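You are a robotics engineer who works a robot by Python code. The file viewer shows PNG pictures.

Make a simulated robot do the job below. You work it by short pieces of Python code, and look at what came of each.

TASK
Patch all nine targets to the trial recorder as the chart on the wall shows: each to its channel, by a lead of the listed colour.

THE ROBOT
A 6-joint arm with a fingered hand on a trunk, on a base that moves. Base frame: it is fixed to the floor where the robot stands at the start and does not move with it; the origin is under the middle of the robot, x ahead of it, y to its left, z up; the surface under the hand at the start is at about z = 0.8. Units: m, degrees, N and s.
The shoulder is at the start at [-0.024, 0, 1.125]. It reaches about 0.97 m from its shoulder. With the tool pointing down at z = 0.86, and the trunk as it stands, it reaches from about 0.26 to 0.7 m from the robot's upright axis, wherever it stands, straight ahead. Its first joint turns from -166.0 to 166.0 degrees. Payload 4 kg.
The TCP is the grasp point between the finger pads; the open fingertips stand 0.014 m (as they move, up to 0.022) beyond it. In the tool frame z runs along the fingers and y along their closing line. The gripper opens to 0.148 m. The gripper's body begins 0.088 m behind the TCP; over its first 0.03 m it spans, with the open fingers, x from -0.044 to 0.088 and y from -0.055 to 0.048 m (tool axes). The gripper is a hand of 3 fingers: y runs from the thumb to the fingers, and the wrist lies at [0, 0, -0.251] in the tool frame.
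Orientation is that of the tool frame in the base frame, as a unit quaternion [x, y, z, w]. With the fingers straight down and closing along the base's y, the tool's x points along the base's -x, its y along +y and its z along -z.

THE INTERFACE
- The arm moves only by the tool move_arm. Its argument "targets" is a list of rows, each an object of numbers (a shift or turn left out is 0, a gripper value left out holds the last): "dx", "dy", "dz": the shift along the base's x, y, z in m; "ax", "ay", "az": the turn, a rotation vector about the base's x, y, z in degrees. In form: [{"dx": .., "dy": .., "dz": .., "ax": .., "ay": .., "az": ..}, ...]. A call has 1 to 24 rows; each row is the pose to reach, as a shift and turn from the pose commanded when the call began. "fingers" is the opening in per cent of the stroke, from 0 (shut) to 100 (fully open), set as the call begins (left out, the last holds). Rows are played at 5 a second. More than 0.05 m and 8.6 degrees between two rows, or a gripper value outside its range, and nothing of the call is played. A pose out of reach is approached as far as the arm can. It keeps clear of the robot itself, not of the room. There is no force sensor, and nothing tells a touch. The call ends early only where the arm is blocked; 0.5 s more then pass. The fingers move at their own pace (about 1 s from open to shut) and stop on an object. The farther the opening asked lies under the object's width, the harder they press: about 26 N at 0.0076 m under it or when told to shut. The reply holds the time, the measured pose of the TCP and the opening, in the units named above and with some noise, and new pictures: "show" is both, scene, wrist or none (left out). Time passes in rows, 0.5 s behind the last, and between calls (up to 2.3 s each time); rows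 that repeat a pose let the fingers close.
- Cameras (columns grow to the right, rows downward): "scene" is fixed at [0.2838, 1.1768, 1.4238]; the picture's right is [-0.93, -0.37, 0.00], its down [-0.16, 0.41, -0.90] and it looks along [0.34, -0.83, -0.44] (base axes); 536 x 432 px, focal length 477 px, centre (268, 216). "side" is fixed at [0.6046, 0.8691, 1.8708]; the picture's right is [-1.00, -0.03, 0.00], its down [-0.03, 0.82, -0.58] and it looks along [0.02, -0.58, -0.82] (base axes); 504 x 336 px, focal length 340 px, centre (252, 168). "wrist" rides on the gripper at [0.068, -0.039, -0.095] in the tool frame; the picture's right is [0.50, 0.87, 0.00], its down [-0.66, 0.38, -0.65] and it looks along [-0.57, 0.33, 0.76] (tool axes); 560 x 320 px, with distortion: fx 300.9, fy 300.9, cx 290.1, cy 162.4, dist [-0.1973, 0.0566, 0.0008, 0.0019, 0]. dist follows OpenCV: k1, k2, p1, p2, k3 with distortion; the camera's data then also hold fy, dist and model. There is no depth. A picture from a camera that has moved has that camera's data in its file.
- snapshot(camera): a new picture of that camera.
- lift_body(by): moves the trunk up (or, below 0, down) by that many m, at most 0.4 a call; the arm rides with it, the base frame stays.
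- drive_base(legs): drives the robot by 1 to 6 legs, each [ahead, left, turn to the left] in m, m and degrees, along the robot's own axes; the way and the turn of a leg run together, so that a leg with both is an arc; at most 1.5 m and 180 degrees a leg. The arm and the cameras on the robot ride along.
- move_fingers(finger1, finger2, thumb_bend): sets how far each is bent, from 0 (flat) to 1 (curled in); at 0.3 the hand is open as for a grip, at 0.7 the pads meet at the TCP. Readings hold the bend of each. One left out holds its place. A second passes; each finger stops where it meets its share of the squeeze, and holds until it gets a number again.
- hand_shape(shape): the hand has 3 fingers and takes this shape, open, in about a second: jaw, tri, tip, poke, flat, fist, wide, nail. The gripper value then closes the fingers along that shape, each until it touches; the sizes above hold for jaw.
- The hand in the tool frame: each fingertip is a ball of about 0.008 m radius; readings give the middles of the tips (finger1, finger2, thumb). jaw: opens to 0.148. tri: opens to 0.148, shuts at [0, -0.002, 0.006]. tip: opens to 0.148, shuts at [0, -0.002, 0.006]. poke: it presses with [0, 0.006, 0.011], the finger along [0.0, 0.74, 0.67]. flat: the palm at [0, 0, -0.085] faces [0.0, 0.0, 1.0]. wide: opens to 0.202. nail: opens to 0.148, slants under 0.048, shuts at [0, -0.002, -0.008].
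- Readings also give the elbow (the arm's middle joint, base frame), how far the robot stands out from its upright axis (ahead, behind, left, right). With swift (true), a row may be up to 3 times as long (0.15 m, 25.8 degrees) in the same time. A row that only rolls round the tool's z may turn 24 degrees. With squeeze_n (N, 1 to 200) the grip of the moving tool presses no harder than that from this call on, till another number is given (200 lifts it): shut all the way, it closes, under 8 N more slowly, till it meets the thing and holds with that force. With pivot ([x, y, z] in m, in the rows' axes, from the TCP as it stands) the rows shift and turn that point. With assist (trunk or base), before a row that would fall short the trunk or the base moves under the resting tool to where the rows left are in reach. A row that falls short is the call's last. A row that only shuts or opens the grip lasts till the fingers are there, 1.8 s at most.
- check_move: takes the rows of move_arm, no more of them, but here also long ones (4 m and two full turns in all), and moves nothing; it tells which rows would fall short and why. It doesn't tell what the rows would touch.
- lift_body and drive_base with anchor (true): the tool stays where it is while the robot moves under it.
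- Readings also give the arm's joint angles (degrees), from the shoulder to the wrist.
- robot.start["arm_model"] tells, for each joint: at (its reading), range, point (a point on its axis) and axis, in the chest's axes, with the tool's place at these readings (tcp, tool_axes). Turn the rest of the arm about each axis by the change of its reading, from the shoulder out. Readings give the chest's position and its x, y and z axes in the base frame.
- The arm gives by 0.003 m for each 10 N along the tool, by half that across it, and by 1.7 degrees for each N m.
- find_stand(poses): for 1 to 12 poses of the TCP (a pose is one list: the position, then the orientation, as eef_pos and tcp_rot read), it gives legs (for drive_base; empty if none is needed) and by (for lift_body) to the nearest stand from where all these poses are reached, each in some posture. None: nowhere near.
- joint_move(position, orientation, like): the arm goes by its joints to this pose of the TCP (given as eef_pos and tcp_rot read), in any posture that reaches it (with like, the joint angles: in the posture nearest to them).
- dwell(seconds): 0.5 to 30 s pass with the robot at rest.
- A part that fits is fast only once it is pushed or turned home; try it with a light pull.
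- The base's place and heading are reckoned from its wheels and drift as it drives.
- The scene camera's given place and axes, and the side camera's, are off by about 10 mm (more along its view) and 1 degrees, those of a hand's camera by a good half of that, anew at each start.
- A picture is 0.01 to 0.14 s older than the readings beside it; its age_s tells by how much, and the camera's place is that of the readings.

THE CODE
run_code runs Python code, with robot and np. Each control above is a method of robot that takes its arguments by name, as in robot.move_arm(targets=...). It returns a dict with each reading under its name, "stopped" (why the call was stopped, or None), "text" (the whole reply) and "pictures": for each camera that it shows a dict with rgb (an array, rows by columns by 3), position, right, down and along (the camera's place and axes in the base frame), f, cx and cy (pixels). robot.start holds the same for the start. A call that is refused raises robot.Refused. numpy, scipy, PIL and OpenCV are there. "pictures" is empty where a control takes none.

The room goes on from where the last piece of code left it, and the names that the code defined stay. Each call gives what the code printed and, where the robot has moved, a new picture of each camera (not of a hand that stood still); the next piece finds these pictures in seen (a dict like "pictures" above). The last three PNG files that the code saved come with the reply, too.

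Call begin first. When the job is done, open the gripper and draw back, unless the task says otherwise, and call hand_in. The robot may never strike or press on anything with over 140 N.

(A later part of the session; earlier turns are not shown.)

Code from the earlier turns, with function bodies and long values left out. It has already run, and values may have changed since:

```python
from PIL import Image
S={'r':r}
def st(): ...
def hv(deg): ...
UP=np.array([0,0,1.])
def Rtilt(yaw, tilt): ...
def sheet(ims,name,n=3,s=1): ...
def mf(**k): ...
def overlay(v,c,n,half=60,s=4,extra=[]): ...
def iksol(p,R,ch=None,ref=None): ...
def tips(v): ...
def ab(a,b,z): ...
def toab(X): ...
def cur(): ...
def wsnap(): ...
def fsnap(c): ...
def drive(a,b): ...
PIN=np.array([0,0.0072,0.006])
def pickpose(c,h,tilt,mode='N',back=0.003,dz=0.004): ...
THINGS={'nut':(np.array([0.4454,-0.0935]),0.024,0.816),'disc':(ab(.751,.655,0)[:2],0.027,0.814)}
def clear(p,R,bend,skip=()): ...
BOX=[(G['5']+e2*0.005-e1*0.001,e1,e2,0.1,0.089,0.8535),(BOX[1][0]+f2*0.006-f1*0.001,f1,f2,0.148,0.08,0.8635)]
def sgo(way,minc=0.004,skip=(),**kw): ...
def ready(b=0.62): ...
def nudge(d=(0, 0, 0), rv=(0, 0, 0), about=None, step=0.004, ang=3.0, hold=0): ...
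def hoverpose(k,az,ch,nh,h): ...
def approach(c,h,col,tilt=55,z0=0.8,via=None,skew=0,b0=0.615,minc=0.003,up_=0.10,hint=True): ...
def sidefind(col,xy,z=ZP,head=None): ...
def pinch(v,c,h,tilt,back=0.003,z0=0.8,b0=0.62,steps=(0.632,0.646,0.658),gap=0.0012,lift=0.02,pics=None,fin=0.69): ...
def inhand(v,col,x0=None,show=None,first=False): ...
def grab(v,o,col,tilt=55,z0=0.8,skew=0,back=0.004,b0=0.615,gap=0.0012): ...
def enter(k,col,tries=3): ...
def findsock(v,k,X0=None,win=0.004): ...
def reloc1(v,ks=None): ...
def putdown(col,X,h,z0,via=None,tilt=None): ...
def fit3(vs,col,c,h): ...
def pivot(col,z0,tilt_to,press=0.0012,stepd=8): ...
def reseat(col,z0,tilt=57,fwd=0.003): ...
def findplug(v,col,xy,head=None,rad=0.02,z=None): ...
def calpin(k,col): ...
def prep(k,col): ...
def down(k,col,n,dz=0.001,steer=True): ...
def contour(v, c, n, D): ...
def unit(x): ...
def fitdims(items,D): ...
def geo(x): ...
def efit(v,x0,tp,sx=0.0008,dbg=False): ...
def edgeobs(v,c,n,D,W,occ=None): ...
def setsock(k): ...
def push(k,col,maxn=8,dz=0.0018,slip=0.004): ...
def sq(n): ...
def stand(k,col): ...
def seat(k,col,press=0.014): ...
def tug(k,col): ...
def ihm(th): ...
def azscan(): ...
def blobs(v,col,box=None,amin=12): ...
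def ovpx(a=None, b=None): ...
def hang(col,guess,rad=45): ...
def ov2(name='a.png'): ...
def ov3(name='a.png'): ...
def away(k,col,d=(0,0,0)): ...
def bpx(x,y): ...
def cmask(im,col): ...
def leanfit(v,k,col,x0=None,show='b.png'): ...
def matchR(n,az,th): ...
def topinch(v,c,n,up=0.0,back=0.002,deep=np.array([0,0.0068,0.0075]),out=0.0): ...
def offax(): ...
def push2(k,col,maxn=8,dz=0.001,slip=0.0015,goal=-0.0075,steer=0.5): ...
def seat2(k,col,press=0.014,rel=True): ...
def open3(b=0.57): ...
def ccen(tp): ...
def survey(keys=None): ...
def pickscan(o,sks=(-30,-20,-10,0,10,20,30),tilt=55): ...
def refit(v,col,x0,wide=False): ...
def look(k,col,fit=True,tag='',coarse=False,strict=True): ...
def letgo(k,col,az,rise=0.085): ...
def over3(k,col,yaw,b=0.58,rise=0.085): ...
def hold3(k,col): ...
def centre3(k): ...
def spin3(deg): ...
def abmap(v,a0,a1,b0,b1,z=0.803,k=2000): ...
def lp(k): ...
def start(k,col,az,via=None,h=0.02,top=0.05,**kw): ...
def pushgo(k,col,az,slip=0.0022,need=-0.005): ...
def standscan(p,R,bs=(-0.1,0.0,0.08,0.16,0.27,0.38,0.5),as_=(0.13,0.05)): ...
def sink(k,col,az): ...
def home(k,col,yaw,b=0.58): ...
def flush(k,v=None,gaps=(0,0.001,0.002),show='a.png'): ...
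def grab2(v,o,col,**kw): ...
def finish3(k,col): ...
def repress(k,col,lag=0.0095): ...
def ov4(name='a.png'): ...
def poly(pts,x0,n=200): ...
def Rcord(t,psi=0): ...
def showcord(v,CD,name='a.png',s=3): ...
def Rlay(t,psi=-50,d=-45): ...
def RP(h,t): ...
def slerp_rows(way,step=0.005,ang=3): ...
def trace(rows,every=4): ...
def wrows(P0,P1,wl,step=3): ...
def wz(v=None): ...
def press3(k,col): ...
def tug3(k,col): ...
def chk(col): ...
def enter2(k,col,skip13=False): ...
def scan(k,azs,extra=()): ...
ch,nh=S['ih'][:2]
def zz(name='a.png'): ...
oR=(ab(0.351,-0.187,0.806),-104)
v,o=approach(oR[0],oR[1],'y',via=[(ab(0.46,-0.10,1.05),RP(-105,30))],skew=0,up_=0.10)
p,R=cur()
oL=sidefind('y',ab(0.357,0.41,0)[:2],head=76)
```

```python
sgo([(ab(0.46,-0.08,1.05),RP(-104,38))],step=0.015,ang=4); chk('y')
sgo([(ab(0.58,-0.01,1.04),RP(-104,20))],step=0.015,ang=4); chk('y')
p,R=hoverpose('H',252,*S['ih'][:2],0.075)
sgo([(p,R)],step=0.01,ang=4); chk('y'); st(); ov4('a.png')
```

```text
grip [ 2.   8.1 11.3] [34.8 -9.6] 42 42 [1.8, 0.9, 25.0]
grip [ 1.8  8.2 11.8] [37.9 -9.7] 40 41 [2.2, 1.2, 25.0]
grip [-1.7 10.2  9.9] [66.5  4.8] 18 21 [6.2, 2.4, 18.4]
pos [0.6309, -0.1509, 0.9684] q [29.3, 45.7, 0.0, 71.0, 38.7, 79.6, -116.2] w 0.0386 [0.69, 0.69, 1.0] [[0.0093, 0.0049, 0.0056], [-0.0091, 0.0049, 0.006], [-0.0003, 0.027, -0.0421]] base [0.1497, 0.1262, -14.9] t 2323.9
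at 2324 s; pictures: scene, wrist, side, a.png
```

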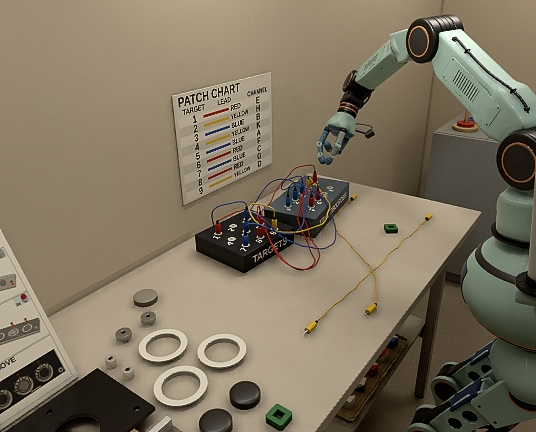

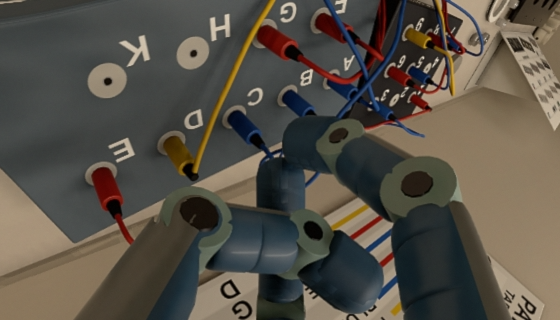

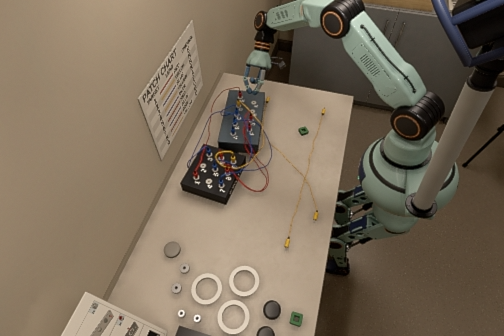

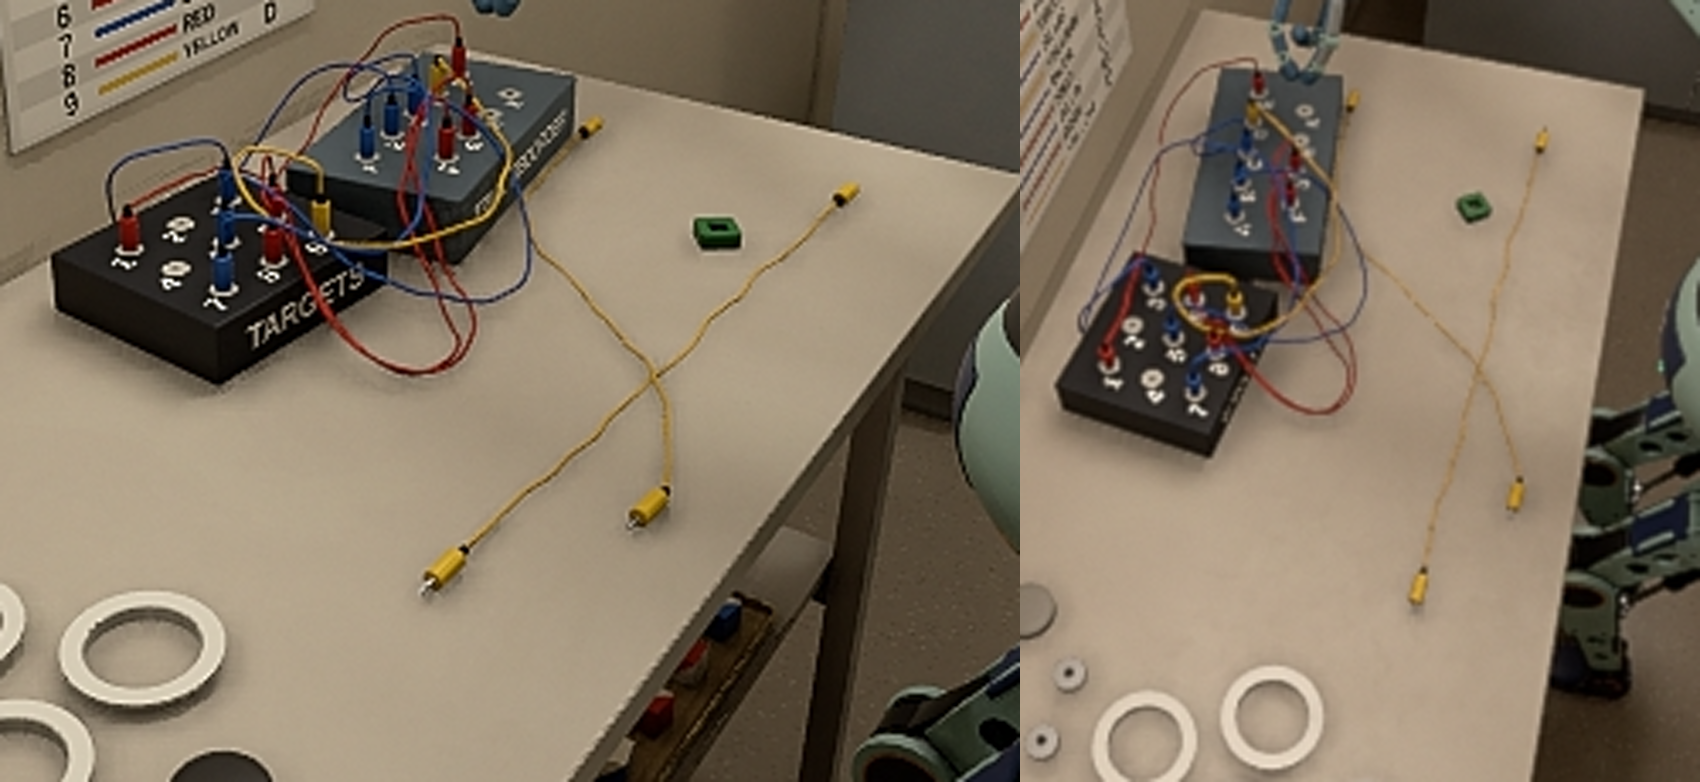

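```python
nudge(UP*0.07,step=0.02); ready(0.615)
print([ (toab(b[0]),b[3],b[4],np.degrees(np.arctan2(b[1][1],b[1][0]))) for b in BOX])
sgo([(ab(0.56,-0.05,1.06),Rtilt(200,0)),(ab(0.55,-0.10,1.03),Rtilt(150,0))]); v=wsnap(); reloc1(v); v=wsnap()
vs=fsnap('side'); sheet([abmap(v,0.45,0.75,-0.25,0.15,z=0.806),abmap(vs,0.45,0.75,-0.25,0.15,z=0.806)],'a.png',2,1)
Image.fromarray(abmap(vs,0.22,0.65,-0.28,0.6,k=1800)).save('b.png')
```

```text
[(array([0.7101, 0.3453, 0.8536]), 0.1, 0.089, np.float64(-109.49971633298503)), (array([0.6823, 0.0622, 0.8634]), 0.148, 0.08, np.float64(-95.29815397363404))]
at 2331 s; pictures: scene, wrist, side, a.png, b.png
```

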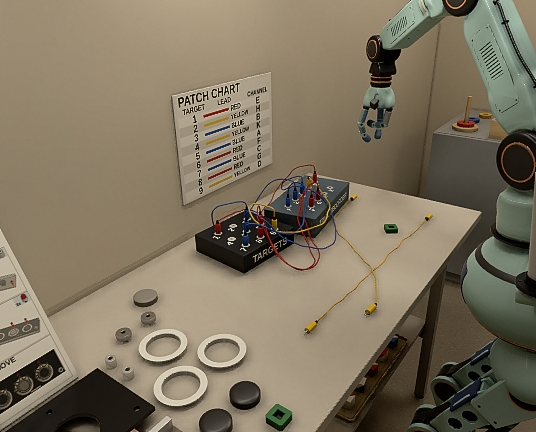

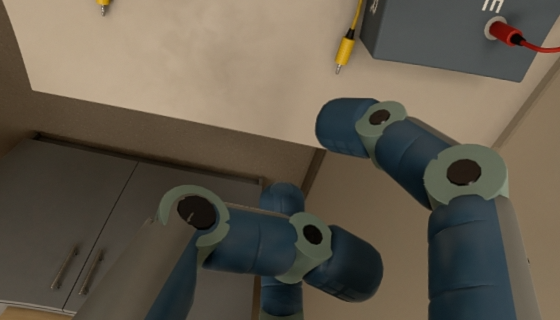

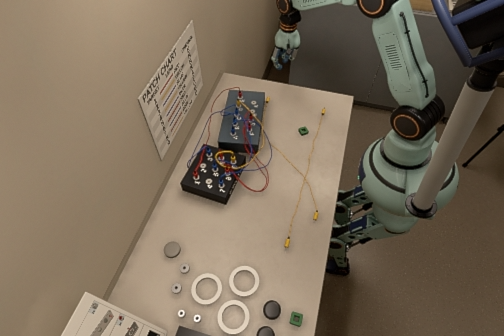

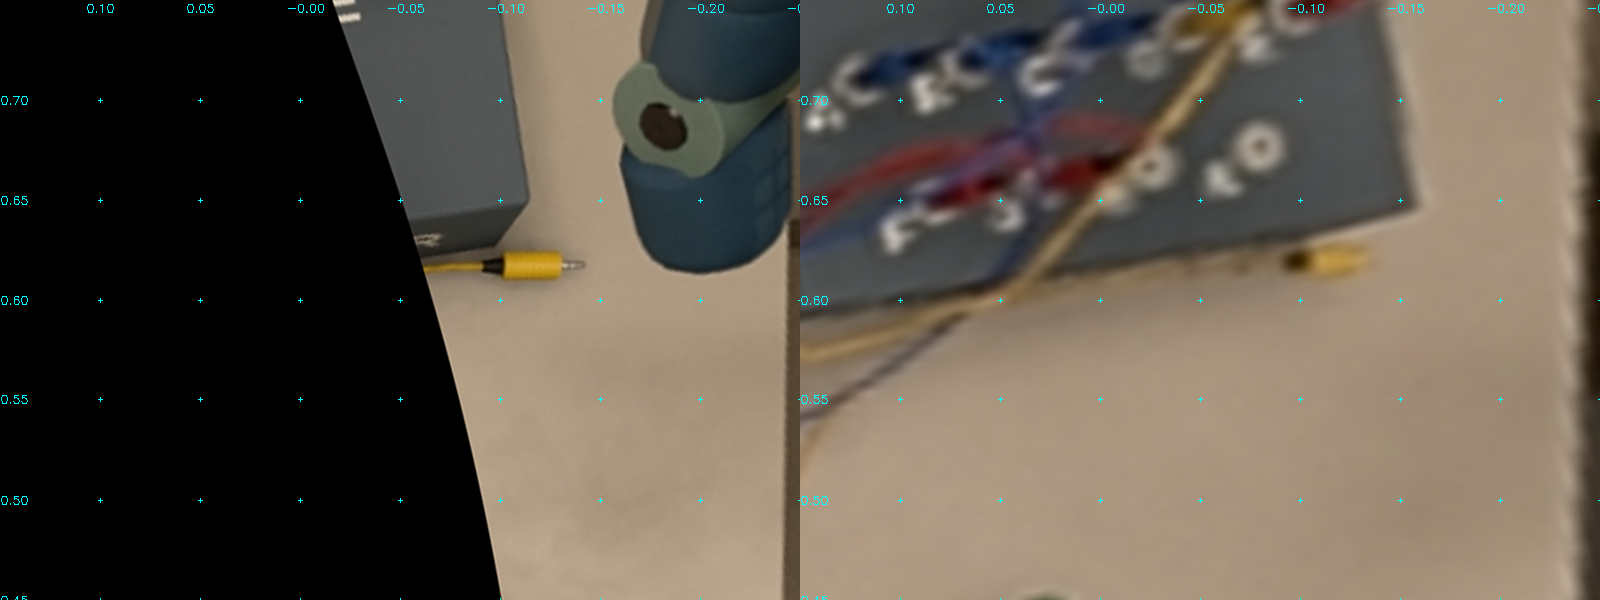

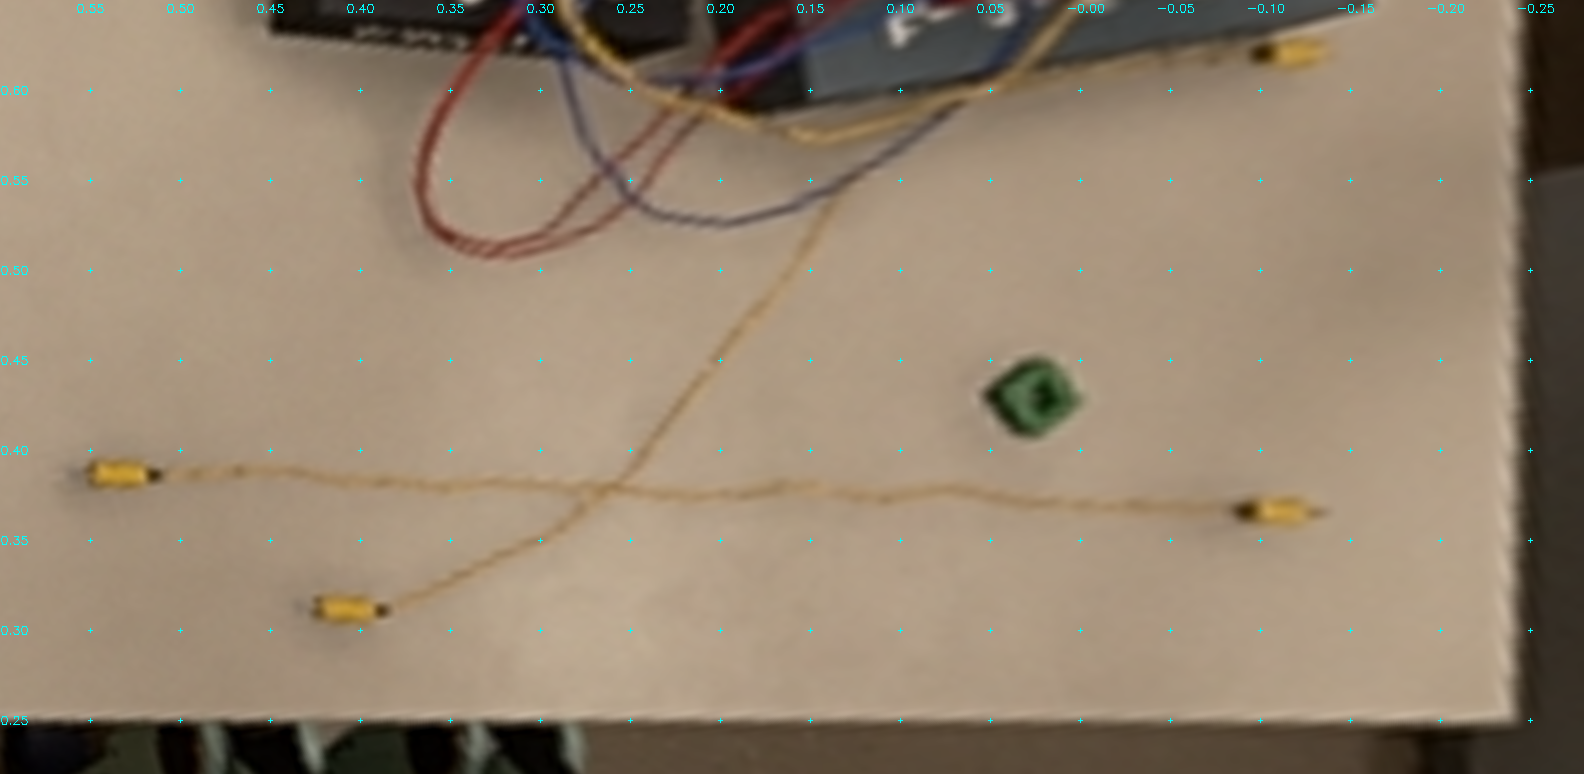

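```python
print(PIN)
o=findplug(v,'y',ab(0.617,-0.116,0)[:2],-104); print(o,toab(o[0])); oR=o
pickscan(o,(0,15,30,40,50,60))
```

```text
[0.     0.0072 0.006 ]
(array([ 0.5692, -0.2643,  0.8065]), np.float64(-104.19018079447918)) [ 0.6171 -0.1145  0.8065]
0 [  7.  55.  92. -79.  55. -31.] True {'rbox': -0.0398, 'F': 0.0044, 'G': -0.0014}
15 [   9.   52.  103. -101.   48.  -21.] True {'rbox': -0.0388}
30 [  12.   49.  112. -127.   47.   -9.] True {'rbox': -0.0232}
40 [  16.   48.  117. -144.   48.   -3.] True {'rbox': -0.0155}
50 [  21.   48.  120. -161.   49.    1.] True {'rbox': -0.0095}
60 [  25.   48.  121. -178.   51.    4.] False {'rbox': -0.0045}
at 2331 s; pictures: none, as the robot has not moved
```

```python
for tilt in (10,20,30,40):
    p,R=pickpose(oR[0],76,tilt,back=0.004,dz=0.004); q,g=iksol(p,R); print(tilt,q.round(0),g,clear(p,R,[.625,.625,1]))
st()
```

```text
10 [31. 54. 73. 16. 53. 48.] True {'table': 0.002, 'rbox': -0.0022}
20 [34. 59. 65. 23. 64. 42.] True {'table': 0.0014, 'rbox': 0.0003}
30 [37. 65. 55. 29. 76. 39.] True {'table': 0.0008, 'rbox': 0.0072}
40 [39. 74. 41. 34. 89. 40.] True {'table': 0.0003, 'rbox': 0.0158}
pos [0.5063, -0.2387, 1.0288] q [31.2, 23.4, 0.0, 91.8, 5.0, 58.7, -18.3] w 0.0369 [0.61, 0.61, 1.0] [[0.0209, 0.0116, 0.007], [-0.0213, 0.0116, 0.0065], [0.0002, 0.0293, -0.038]] base [0.1497, 0.1262, -14.9] t 2330.6
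at 2331 s; pictures: none, as the robot has not moved
```

```python
p,R=pickpose(oR[0],76,40,back=0.003,dz=0.018)
sgo([(ab(0.58,-0.16,0.98),RP(76,30)),(p+UP*0.05+ab(0,-0.01,0),R),(p,R)],step=0.02); st()
v=wsnap(); o=findplug(v,'y',oR[0],-104,z=0.806); print(o,toab(o[0]),clear(*pickpose(o[0],76,40),[0.625,0.625,1]))
Image.fromarray(overlay(v,o[0],hv(o[1]),half=130,s=3,extra=tips(v))).save('b.png')
```

```text
pos [0.5673, -0.2722, 0.833] q [39.1, 71.7, 0.0, 42.7, 33.7, 89.4, 39.6] w 0.0366 [0.61, 0.61, 1.0] [[0.0209, 0.0116, 0.007], [-0.0213, 0.0116, 0.0065], [0.0002, 0.0293, -0.038]] base [0.1497, 0.1262, -14.9] t 2336.2
(array([ 0.5688, -0.2634,  0.806 ]), np.float64(-105.38826595166702)) [ 0.6164 -0.1137  0.806 ] {'table': -0.0002, 'rbox': 0.0143}
at 2336 s; pictures: scene, wrist, side, b.png
```

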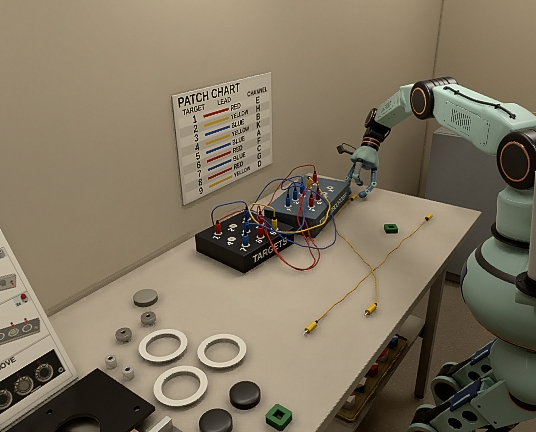

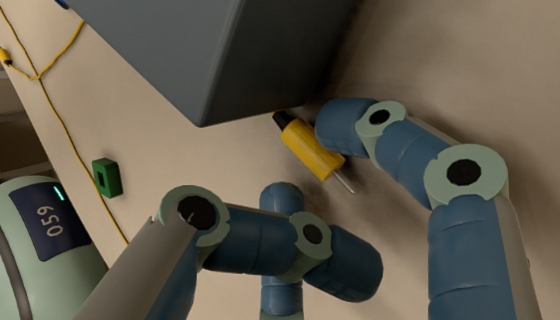

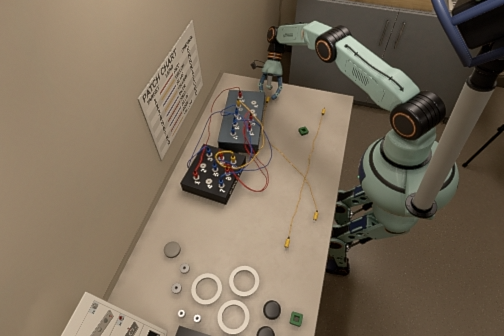

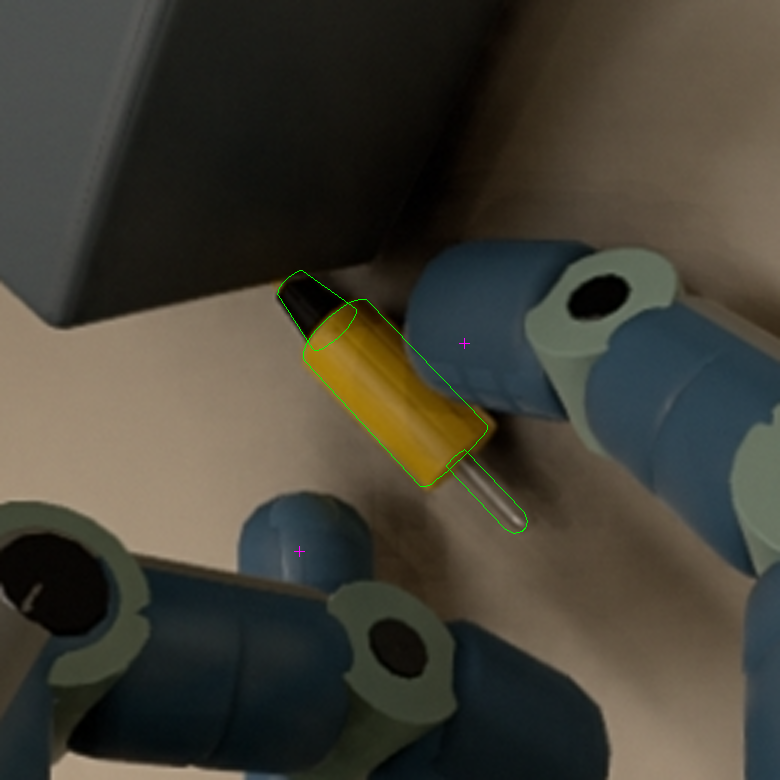

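```python
pics=[]; v=pinch(v,o[0],o[1]+180,40,back=0.001,b0=0.615,pics=pics,gap=0.0005,lift=0.006)
sep=np.linalg.norm(np.subtract(*S['r']['fingertips'][:2])); print(sep)
if sep>0.022:
    nudge(ab(-0.10,-0.015,0),step=0.008); pics.append(wsnap()); nudge(-UP*0.005,step=0.003)
    mf(finger1=0.645,finger2=0.645); mf(finger1=0.615,finger2=0.615); pics.append(wsnap()); nudge(UP*0.05,step=0.01); pics.append(wsnap())
sheet([x['rgb'][40:260,200:420] for x in pics],'a.png',3,1.6)
```

```text
[[ 20.9  11.6   7.  -21.3  11.6   6.5]
 [ 17.5  10.    6.  -17.6  10.1   6.7]
 [ 17.1   9.3   5.7 -15.3   8.6   5.9]
 [ 14.2   9.5   5.4 -13.4   7.6   5.9]
 [ 13.1   5.6   7.8 -12.4   6.1   8.5]
 [ 14.8  10.5   9.4  -9.3   4.9   7.1]]
0.024848742422907442
at 2352 s; pictures: scene, wrist, side, a.png
```

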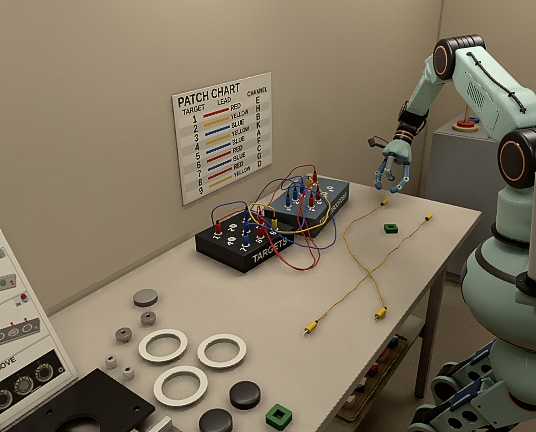

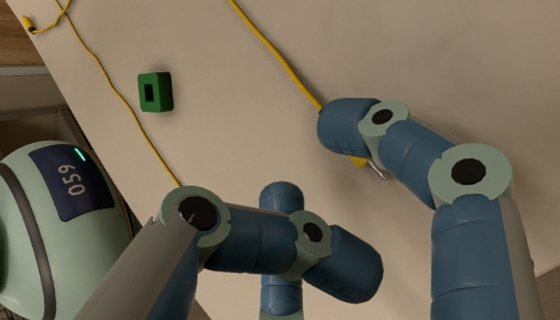

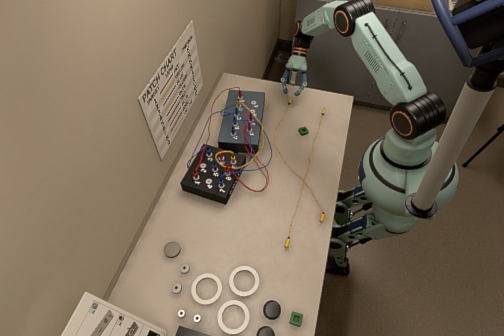

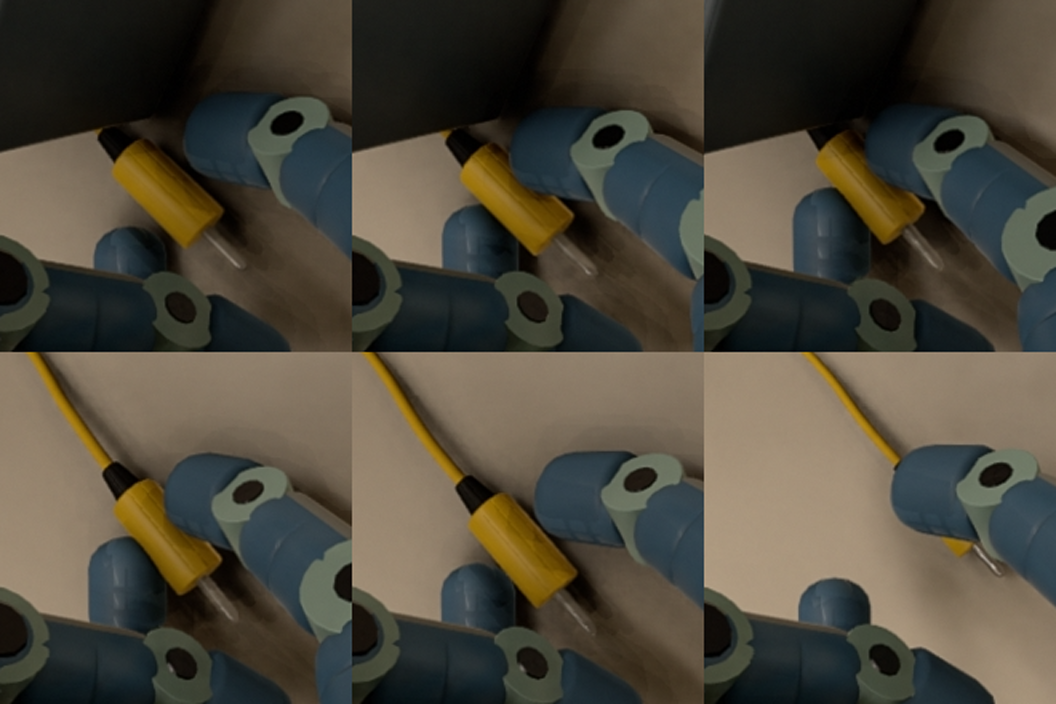

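```python
sgo([(ab(0.55,-0.10,1.03),RP(76,20)),(ab(0.58,0.1,1.10),Rtilt(100,0))])
vs=fsnap('side'); Image.fromarray(abmap(vs,0.22,0.65,-0.28,0.6,k=1800)).save('b.png')
oL=sidefind('y',ab(0.285,0.40,0)[:2],head=76); print(toab(oL[0]),oL[1])
for sk in (-20,0,20):
    p,R=pickpose(oL[0],oL[1]+sk,55,dz=0.007); standscan(p,R,bs=(0.0,0.1,0.16,0.27,0.38,0.45,0.55),as_=(0.12,0.05))
for az in (90,105,120,135):
    p,R=hoverpose('2',az,ch,nh,0.0); print(az); standscan(p,R,bs=(0.0,0.1,0.16,0.27,0.38,0.45,0.55),as_=(0.12,))
```

```text
[0.2896 0.4099 0.806 ] 85.72879598958059
a 0.12 b0.00 [-49  51 143 156  69] b0.10 [-30  54 153 142  77]X b0.16 [-13  56 156 130  75]X b0.27 [ 21  55 155 103  59]X b0.38 [ 45  51 146  72  50]X b0.45 [ 54  50 137  55  52] b0.55 [ 63  51 122  40  61]
a 0.05 b0.00 [-39  48 136 146  60] b0.10 [-22  49 144 133  65] b0.16 [-10  49 147 122  64]X b0.27 [ 15  49 146  99  58]X b0.38 [ 36  48 138  73  55] b0.45 [ 45  49 130  59  57] b0.55 [ 54  52 116  45  65]
a 0.12 b0.00 [-39  48 135 126  56] b0.10 [-22  49 144 115  58] b0.16 [-10  49 146 105  57]X b0.27 [ 15  49 145  81  50]X b0.38 [ 35  48 138  53  50] b0.45 [ 45  49 130  40  55] b0.55 [ 54  52 116  27  65]
a 0.05 b0.00 [-32  48 126 113  51] b0.10 [-18  47 133 103  54] b0.16 [ -8  47 136  94  54] b0.27 [ 12  47 135  74  54] b0.38 [ 29  48 128  54  56] b0.45 [ 38  49 121  43  61] b0.55 [ 47  53 108  32  70]
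a 0.12 b0.00 [-36  48 124  94  50] b0.10 [-22  47 132  86  51] b0.16 [-12  47 135  78  51] b0.27 [  8  47 136  59  50] b0.38 [ 26  47 130  38  53] b0.45 [ 35  48 124  27  58] b0.55 [ 45  52 112  16  67]
a 0.05 b0.00 [-30  50 113  82  52] b0.10 [-18  48 121  75  54] b0.16 [-10  47 124  68  54] b0.27 [  6  47 124  53  56] b0.38 [ 21  48 119  38  61] b0.45 [ 30  50 113  30  66] b0.55 [ 40  54 101  20  74]
90
a 0.12 b0.00 [-39  84   5 -34  98]X b0.10 [-32  74  24 -36  87]X b0.16 [-28  67  40 -38  79] b0.27 [-20  56  61 -41  66] b0.38 [-10  51  71 -45  56] b0.45 [ -4  50  74 -46  52] b0.55 [  5  50  73 -46  46]
105
a 0.12 b0.00 [-39  77  19 -38  85]X b0.10 [-33  64  46 -41  71] b0.16 [-29  57  60 -44  63] b0.27 [-20  50  75 -48  52] b0.38 [ -9  46  83 -53  44] b0.45 [ -3  45  85 -54  39] b0.55 [  7  46  84 -54  33]
120
a 0.12 b0.00 [-39  70  34 -42  71] b0.10 [-33  56  64 -47  56] b0.16 [-28  51  74 -51  50] b0.27 [-18  45  86 -57  40] b0.38 [ -7  42  92 -63  32] b0.45 [  0  41  93 -64  27] b0.55 [ 10  42  91 -62  20]
135
a 0.12 b0.00 [-39  60  56 -47  54] b0.10 [-31  50  76 -54  43] b0.16 [-26  46  84 -59  37] b0.27 [-16  41  94 -68  28] b0.38 [ -4  39  99 -76  20] b0.45 [  3  39  99 -78  15] b0.55 [ 14  41  95 -66   8]
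at 2356 s; pictures: scene, wrist, side, b.png
```

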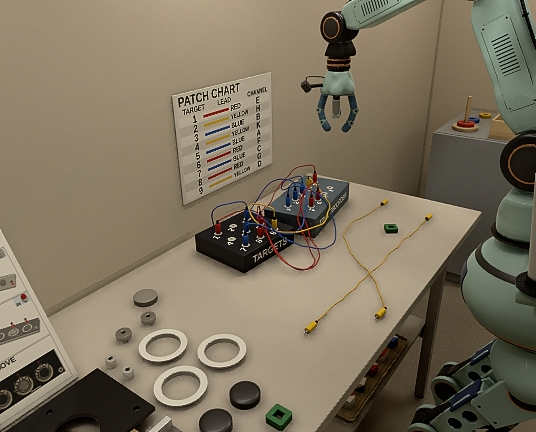

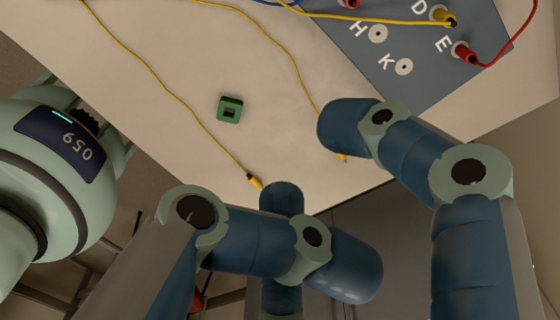

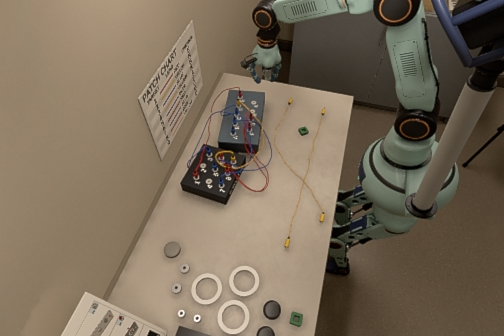

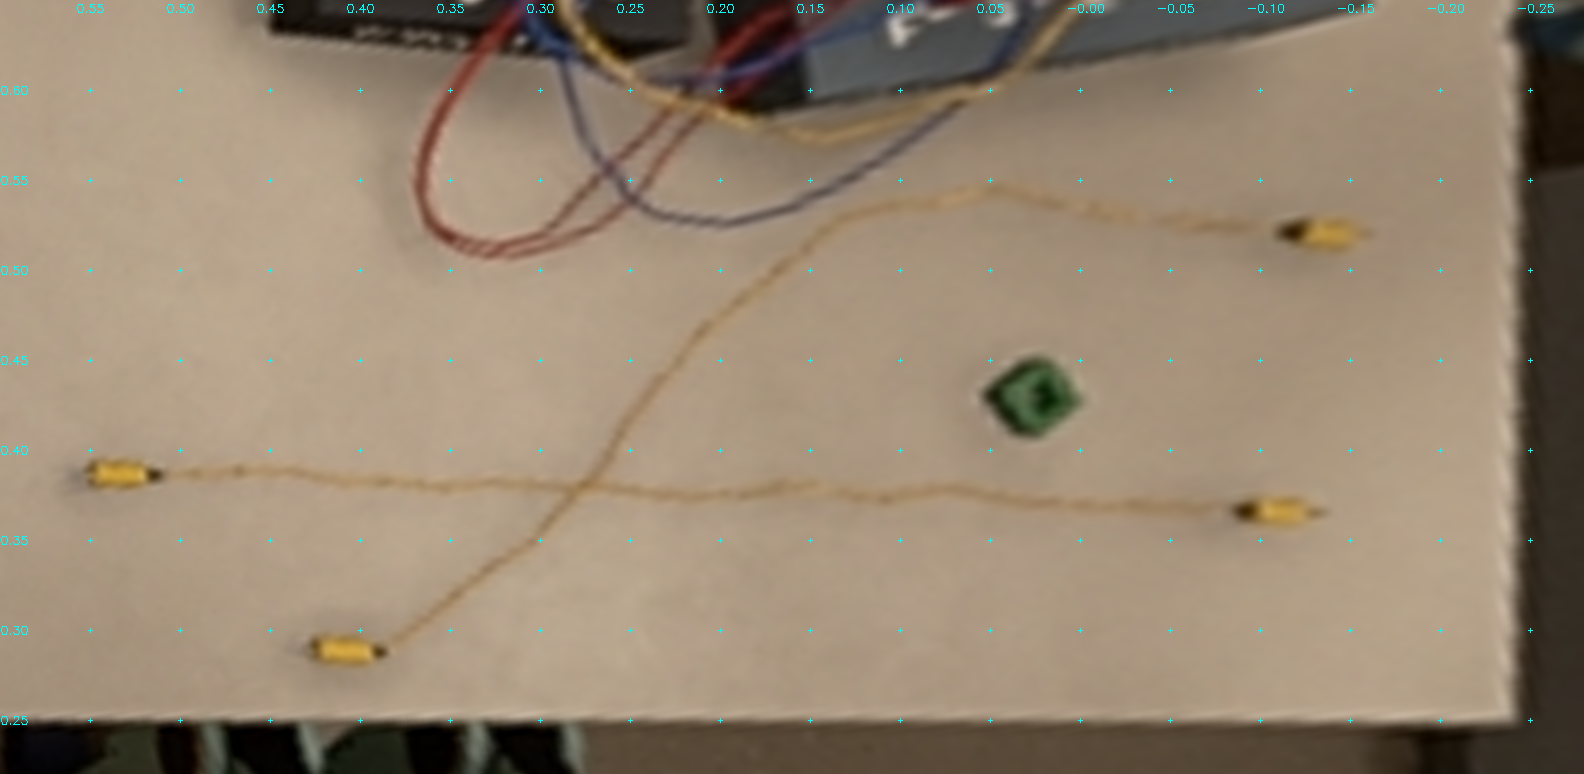

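```python
drive(0.10,0.48); reloc1(wsnap()); oL=(oL[0],73); pickscan(oL,(-10,0,10))
v,o=approach(oL[0],73,'y',via=[(ab(0.45,0.42,1.05),RP(76,30))],skew=0,up_=0.10)
```

```text
drive [[-0.013090377697272924, 0.31684647415215716, 0]] None (array([0.1026, 0.4801]), np.float64(-14.842448612459654))
-10 [ 56.  50. 133.  53.  55. -11.] True {}
0 [ 51.  49. 129.  45.  57.  -8.] True {}
10 [ 47.  49. 125.  38.  59.  -5.] True {}
pos [0.3837, 0.3166, 0.8315] q [51.1, 48.1, 0.0, 128.9, 44.7, 58.0, -6.9] w 0.0365 [0.61, 0.61, 1.0] [[0.0218, 0.0117, 0.006], [-0.0206, 0.011, 0.0064], [0.0002, 0.0277, -0.0392]] base [0.2212, 0.4353, -15.1] t 2364.3
plug (array([0.3834, 0.329 , 0.806 ]), np.float64(71.85673880512215)) {'table': -0.0021}
at 2364 s; pictures: scene, wrist, side, b.png
```

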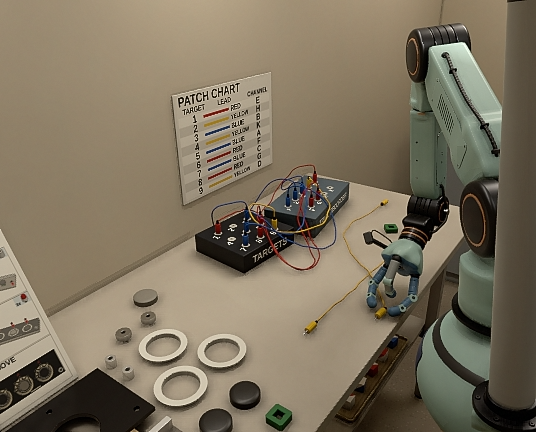

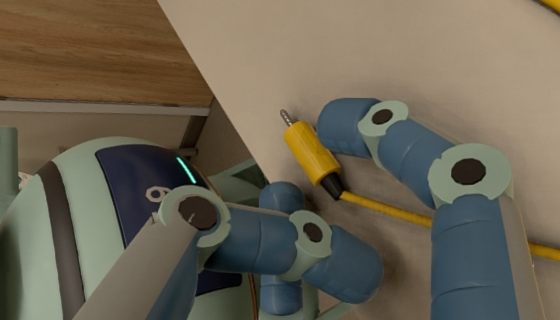

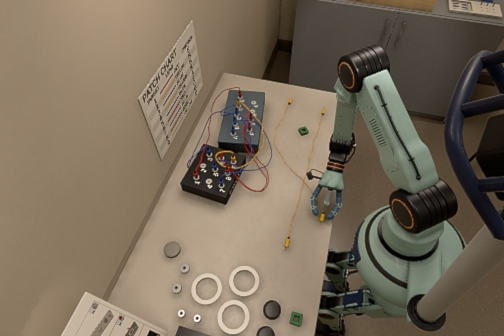

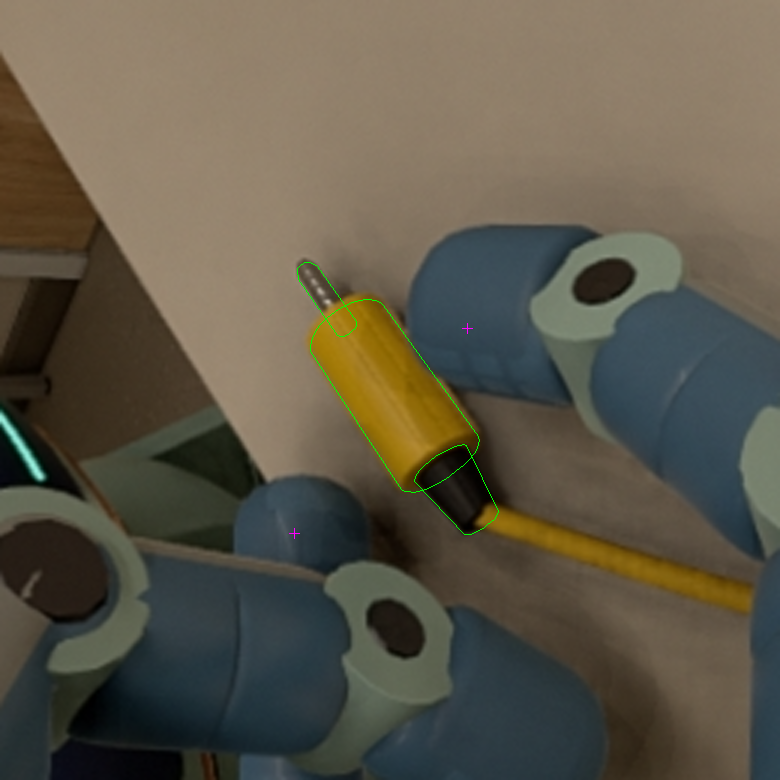

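```python
ok=grab2(v,o,'y',skew=0,back=0.003,gap=0.0); print(offax())
```

```text
[[ 21.8  11.7   6.  -20.6  11.    6.4]
 [ 18.3   9.7   6.3 -18.9   9.5   6. ]
 [ 16.4   8.8   5.7 -15.7   8.6   6. ]
 [ 15.1   7.4   6.2 -15.    7.8   6.3]
 [ 12.8   6.9   8.4 -11.6   7.7   8. ]
 [ 14.5   6.9  10.4 -11.    8.5   7.4]]
in hand [0.0013 0.0084 0.0136] [35.7 -1.1] tips along -0.0034 off axis 0.0033 sep 0.0257
True [0.0015 0.0082 0.0136] [34.4401 -2.1858] {'sd': np.float64(0.0003284578063817902), 'n': 39, 'tot': 44}
(np.float64(3.0), np.float64(3.6), np.float64(25.7))
at 2375 s; pictures: scene, wrist, side, a.png, b.png
```

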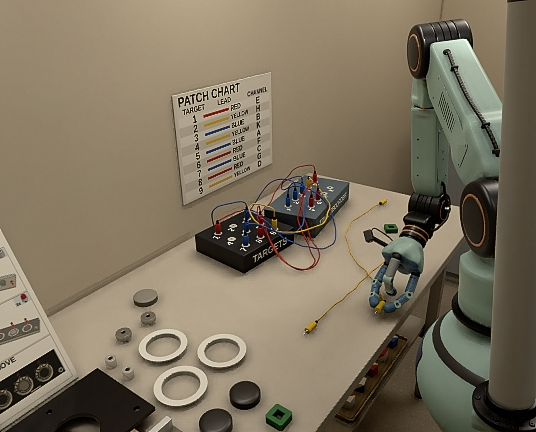

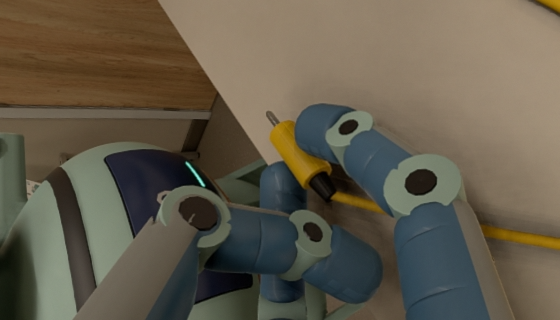

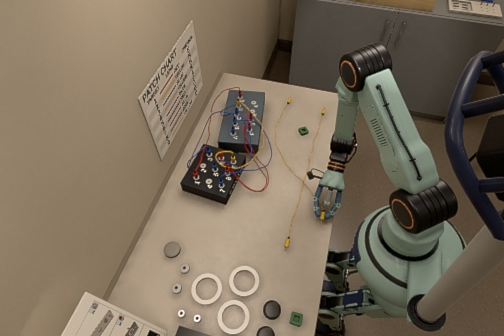

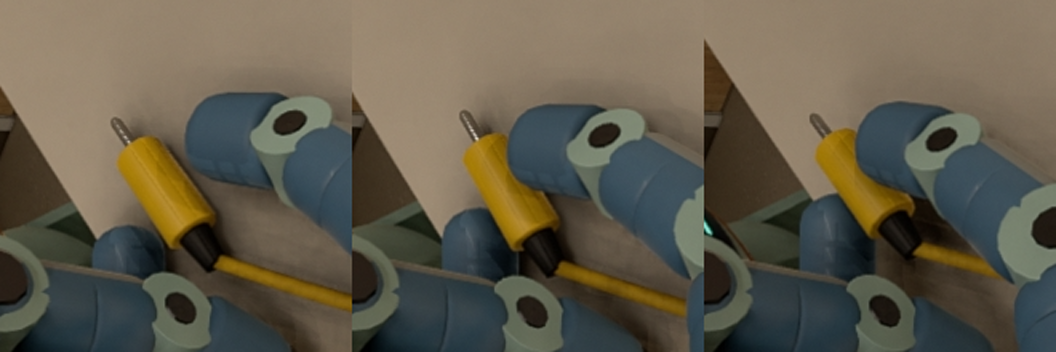

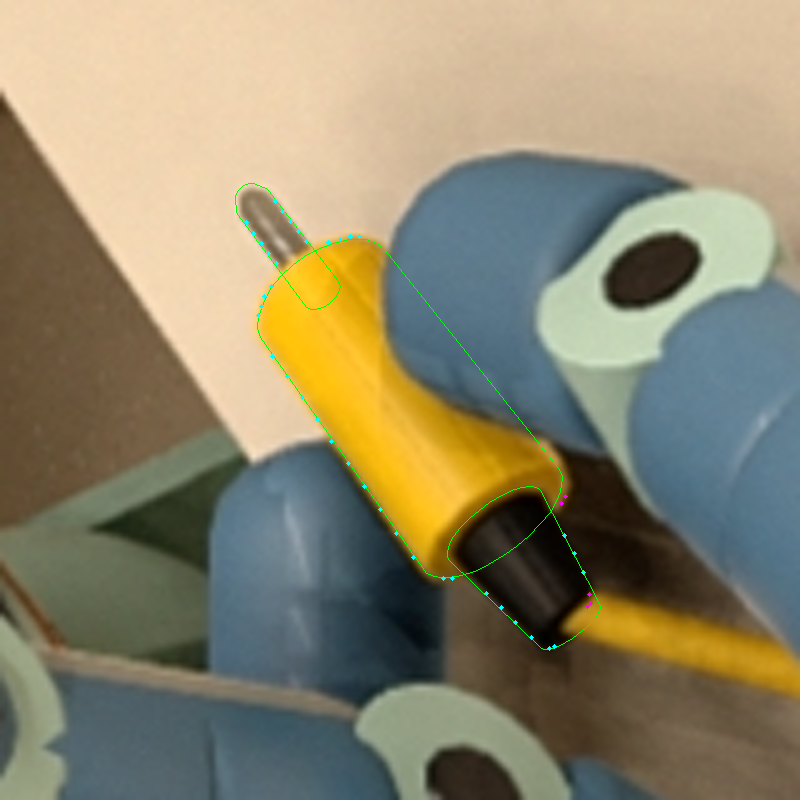

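```python
sgo([(ab(0.34,0.42,0.87),RP(76,55)),(ab(0.45,0.47,0.885),RP(78,55))],step=0.012,ang=4); chk('y')
sgo([(ab(0.475,0.565,0.885),RP(78,55))],step=0.008,ang=4); chk('y')
vs=fsnap('side'); Image.fromarray(abmap(vs,0.22,0.65,-0.28,0.6,k=1800)).save('b.png')
```

```text
grip [ 2.   7.9 12.8] [34.1 -3.1] 43 44 [2.4, 3.1, 25.7]
grip [ 2.3  7.9 12.6] [33.2 -3.8] 43 44 [2.2, 2.9, 25.7]
at 2386 s; pictures: scene, wrist, side, b.png
```

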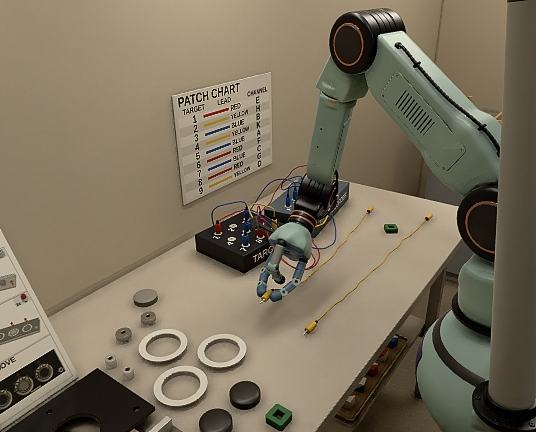

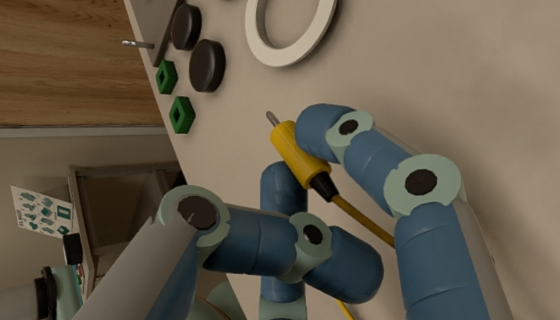

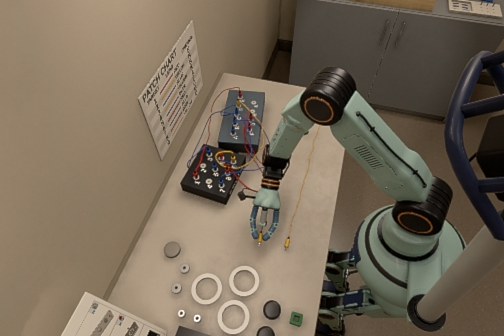

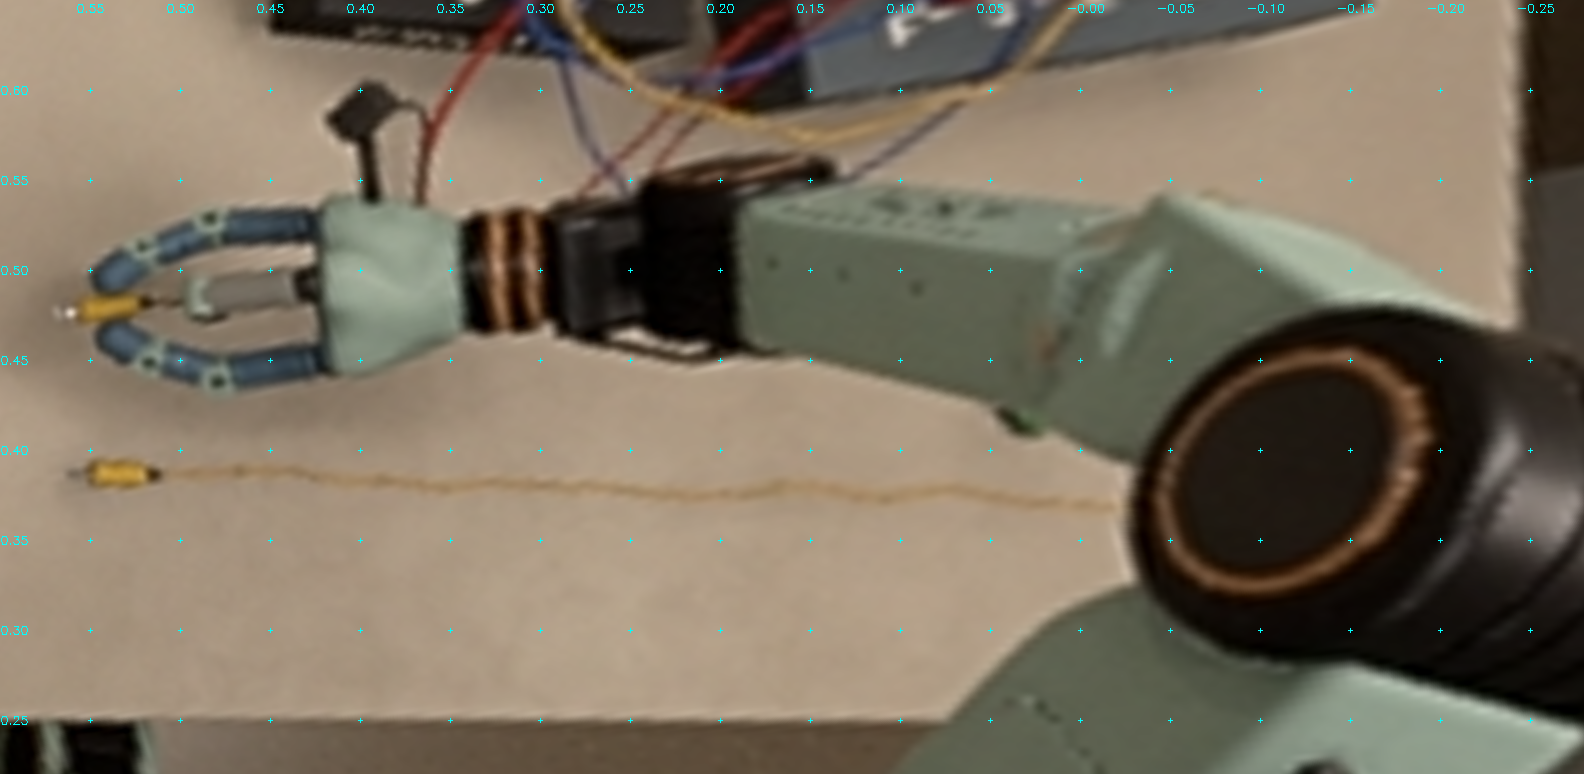

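```python
def carry(way,col='y',amax=42,omax=4.8):
    for p,R in way:
        sgo([(p,R() if callable(R) else R)],step=0.012,ang=3.5); chk(col); a=offax()
        if S['efit']['n']<29 or S['ih'][2][3]*2>amax or a[0]>omax or a[2]<22: print('STOP'); return False
    return True
ch,nh=S['ih'][:2]; scan('2',(90,100,110,120,130,140)); 
carry([(ab(0.49,0.47,0.99),RP(80,45)),(ab(0.55,0.40,1.05),RP(85,30)),(ab(0.66,0.36,1.05),RP(95,15))]); ov4('a.png')
```

```text
2 90 {'1': 0.0017, '5': 0.0007} [ -1.  53.  68. -43.  51. 111.] True
2 100 {'1': 0.0112, '5': 0.0027} [ -0.  49.  76. -48.  42. 107.] True
2 110 {'1': 0.0205, '5': 0.0075} [  1.  46.  83. -52.  34. 103.] True
2 120 {'1': 0.0221, '5': 0.0135} [  3.  44.  88. -57.  26.  98.] True
2 130 {'1': 0.0186, '3': 0.0242, '6': 0.023, '5': 0.0126} [  5.  42.  92. -61.  18.  92.] True
2 140 {'1': 0.0162, '3': 0.0198, '6': 0.021, '5': 0.0056} [  8.  41.  94. -60.  10.  82.] True
grip [ 2.2  8.1 12.7] [34.1 -3.1] 44 44 [2.5, 2.9, 25.7]
grip [ 2.3  8.1 12.7] [33.7 -3.5] 44 44 [2.4, 2.9, 25.7]
grip [ 2.1  8.2 13. ] [34.4 -3.3] 41 42 [2.4, 4.1, 24.4]
at 2394 s; pictures: scene, wrist, side, a.png
```

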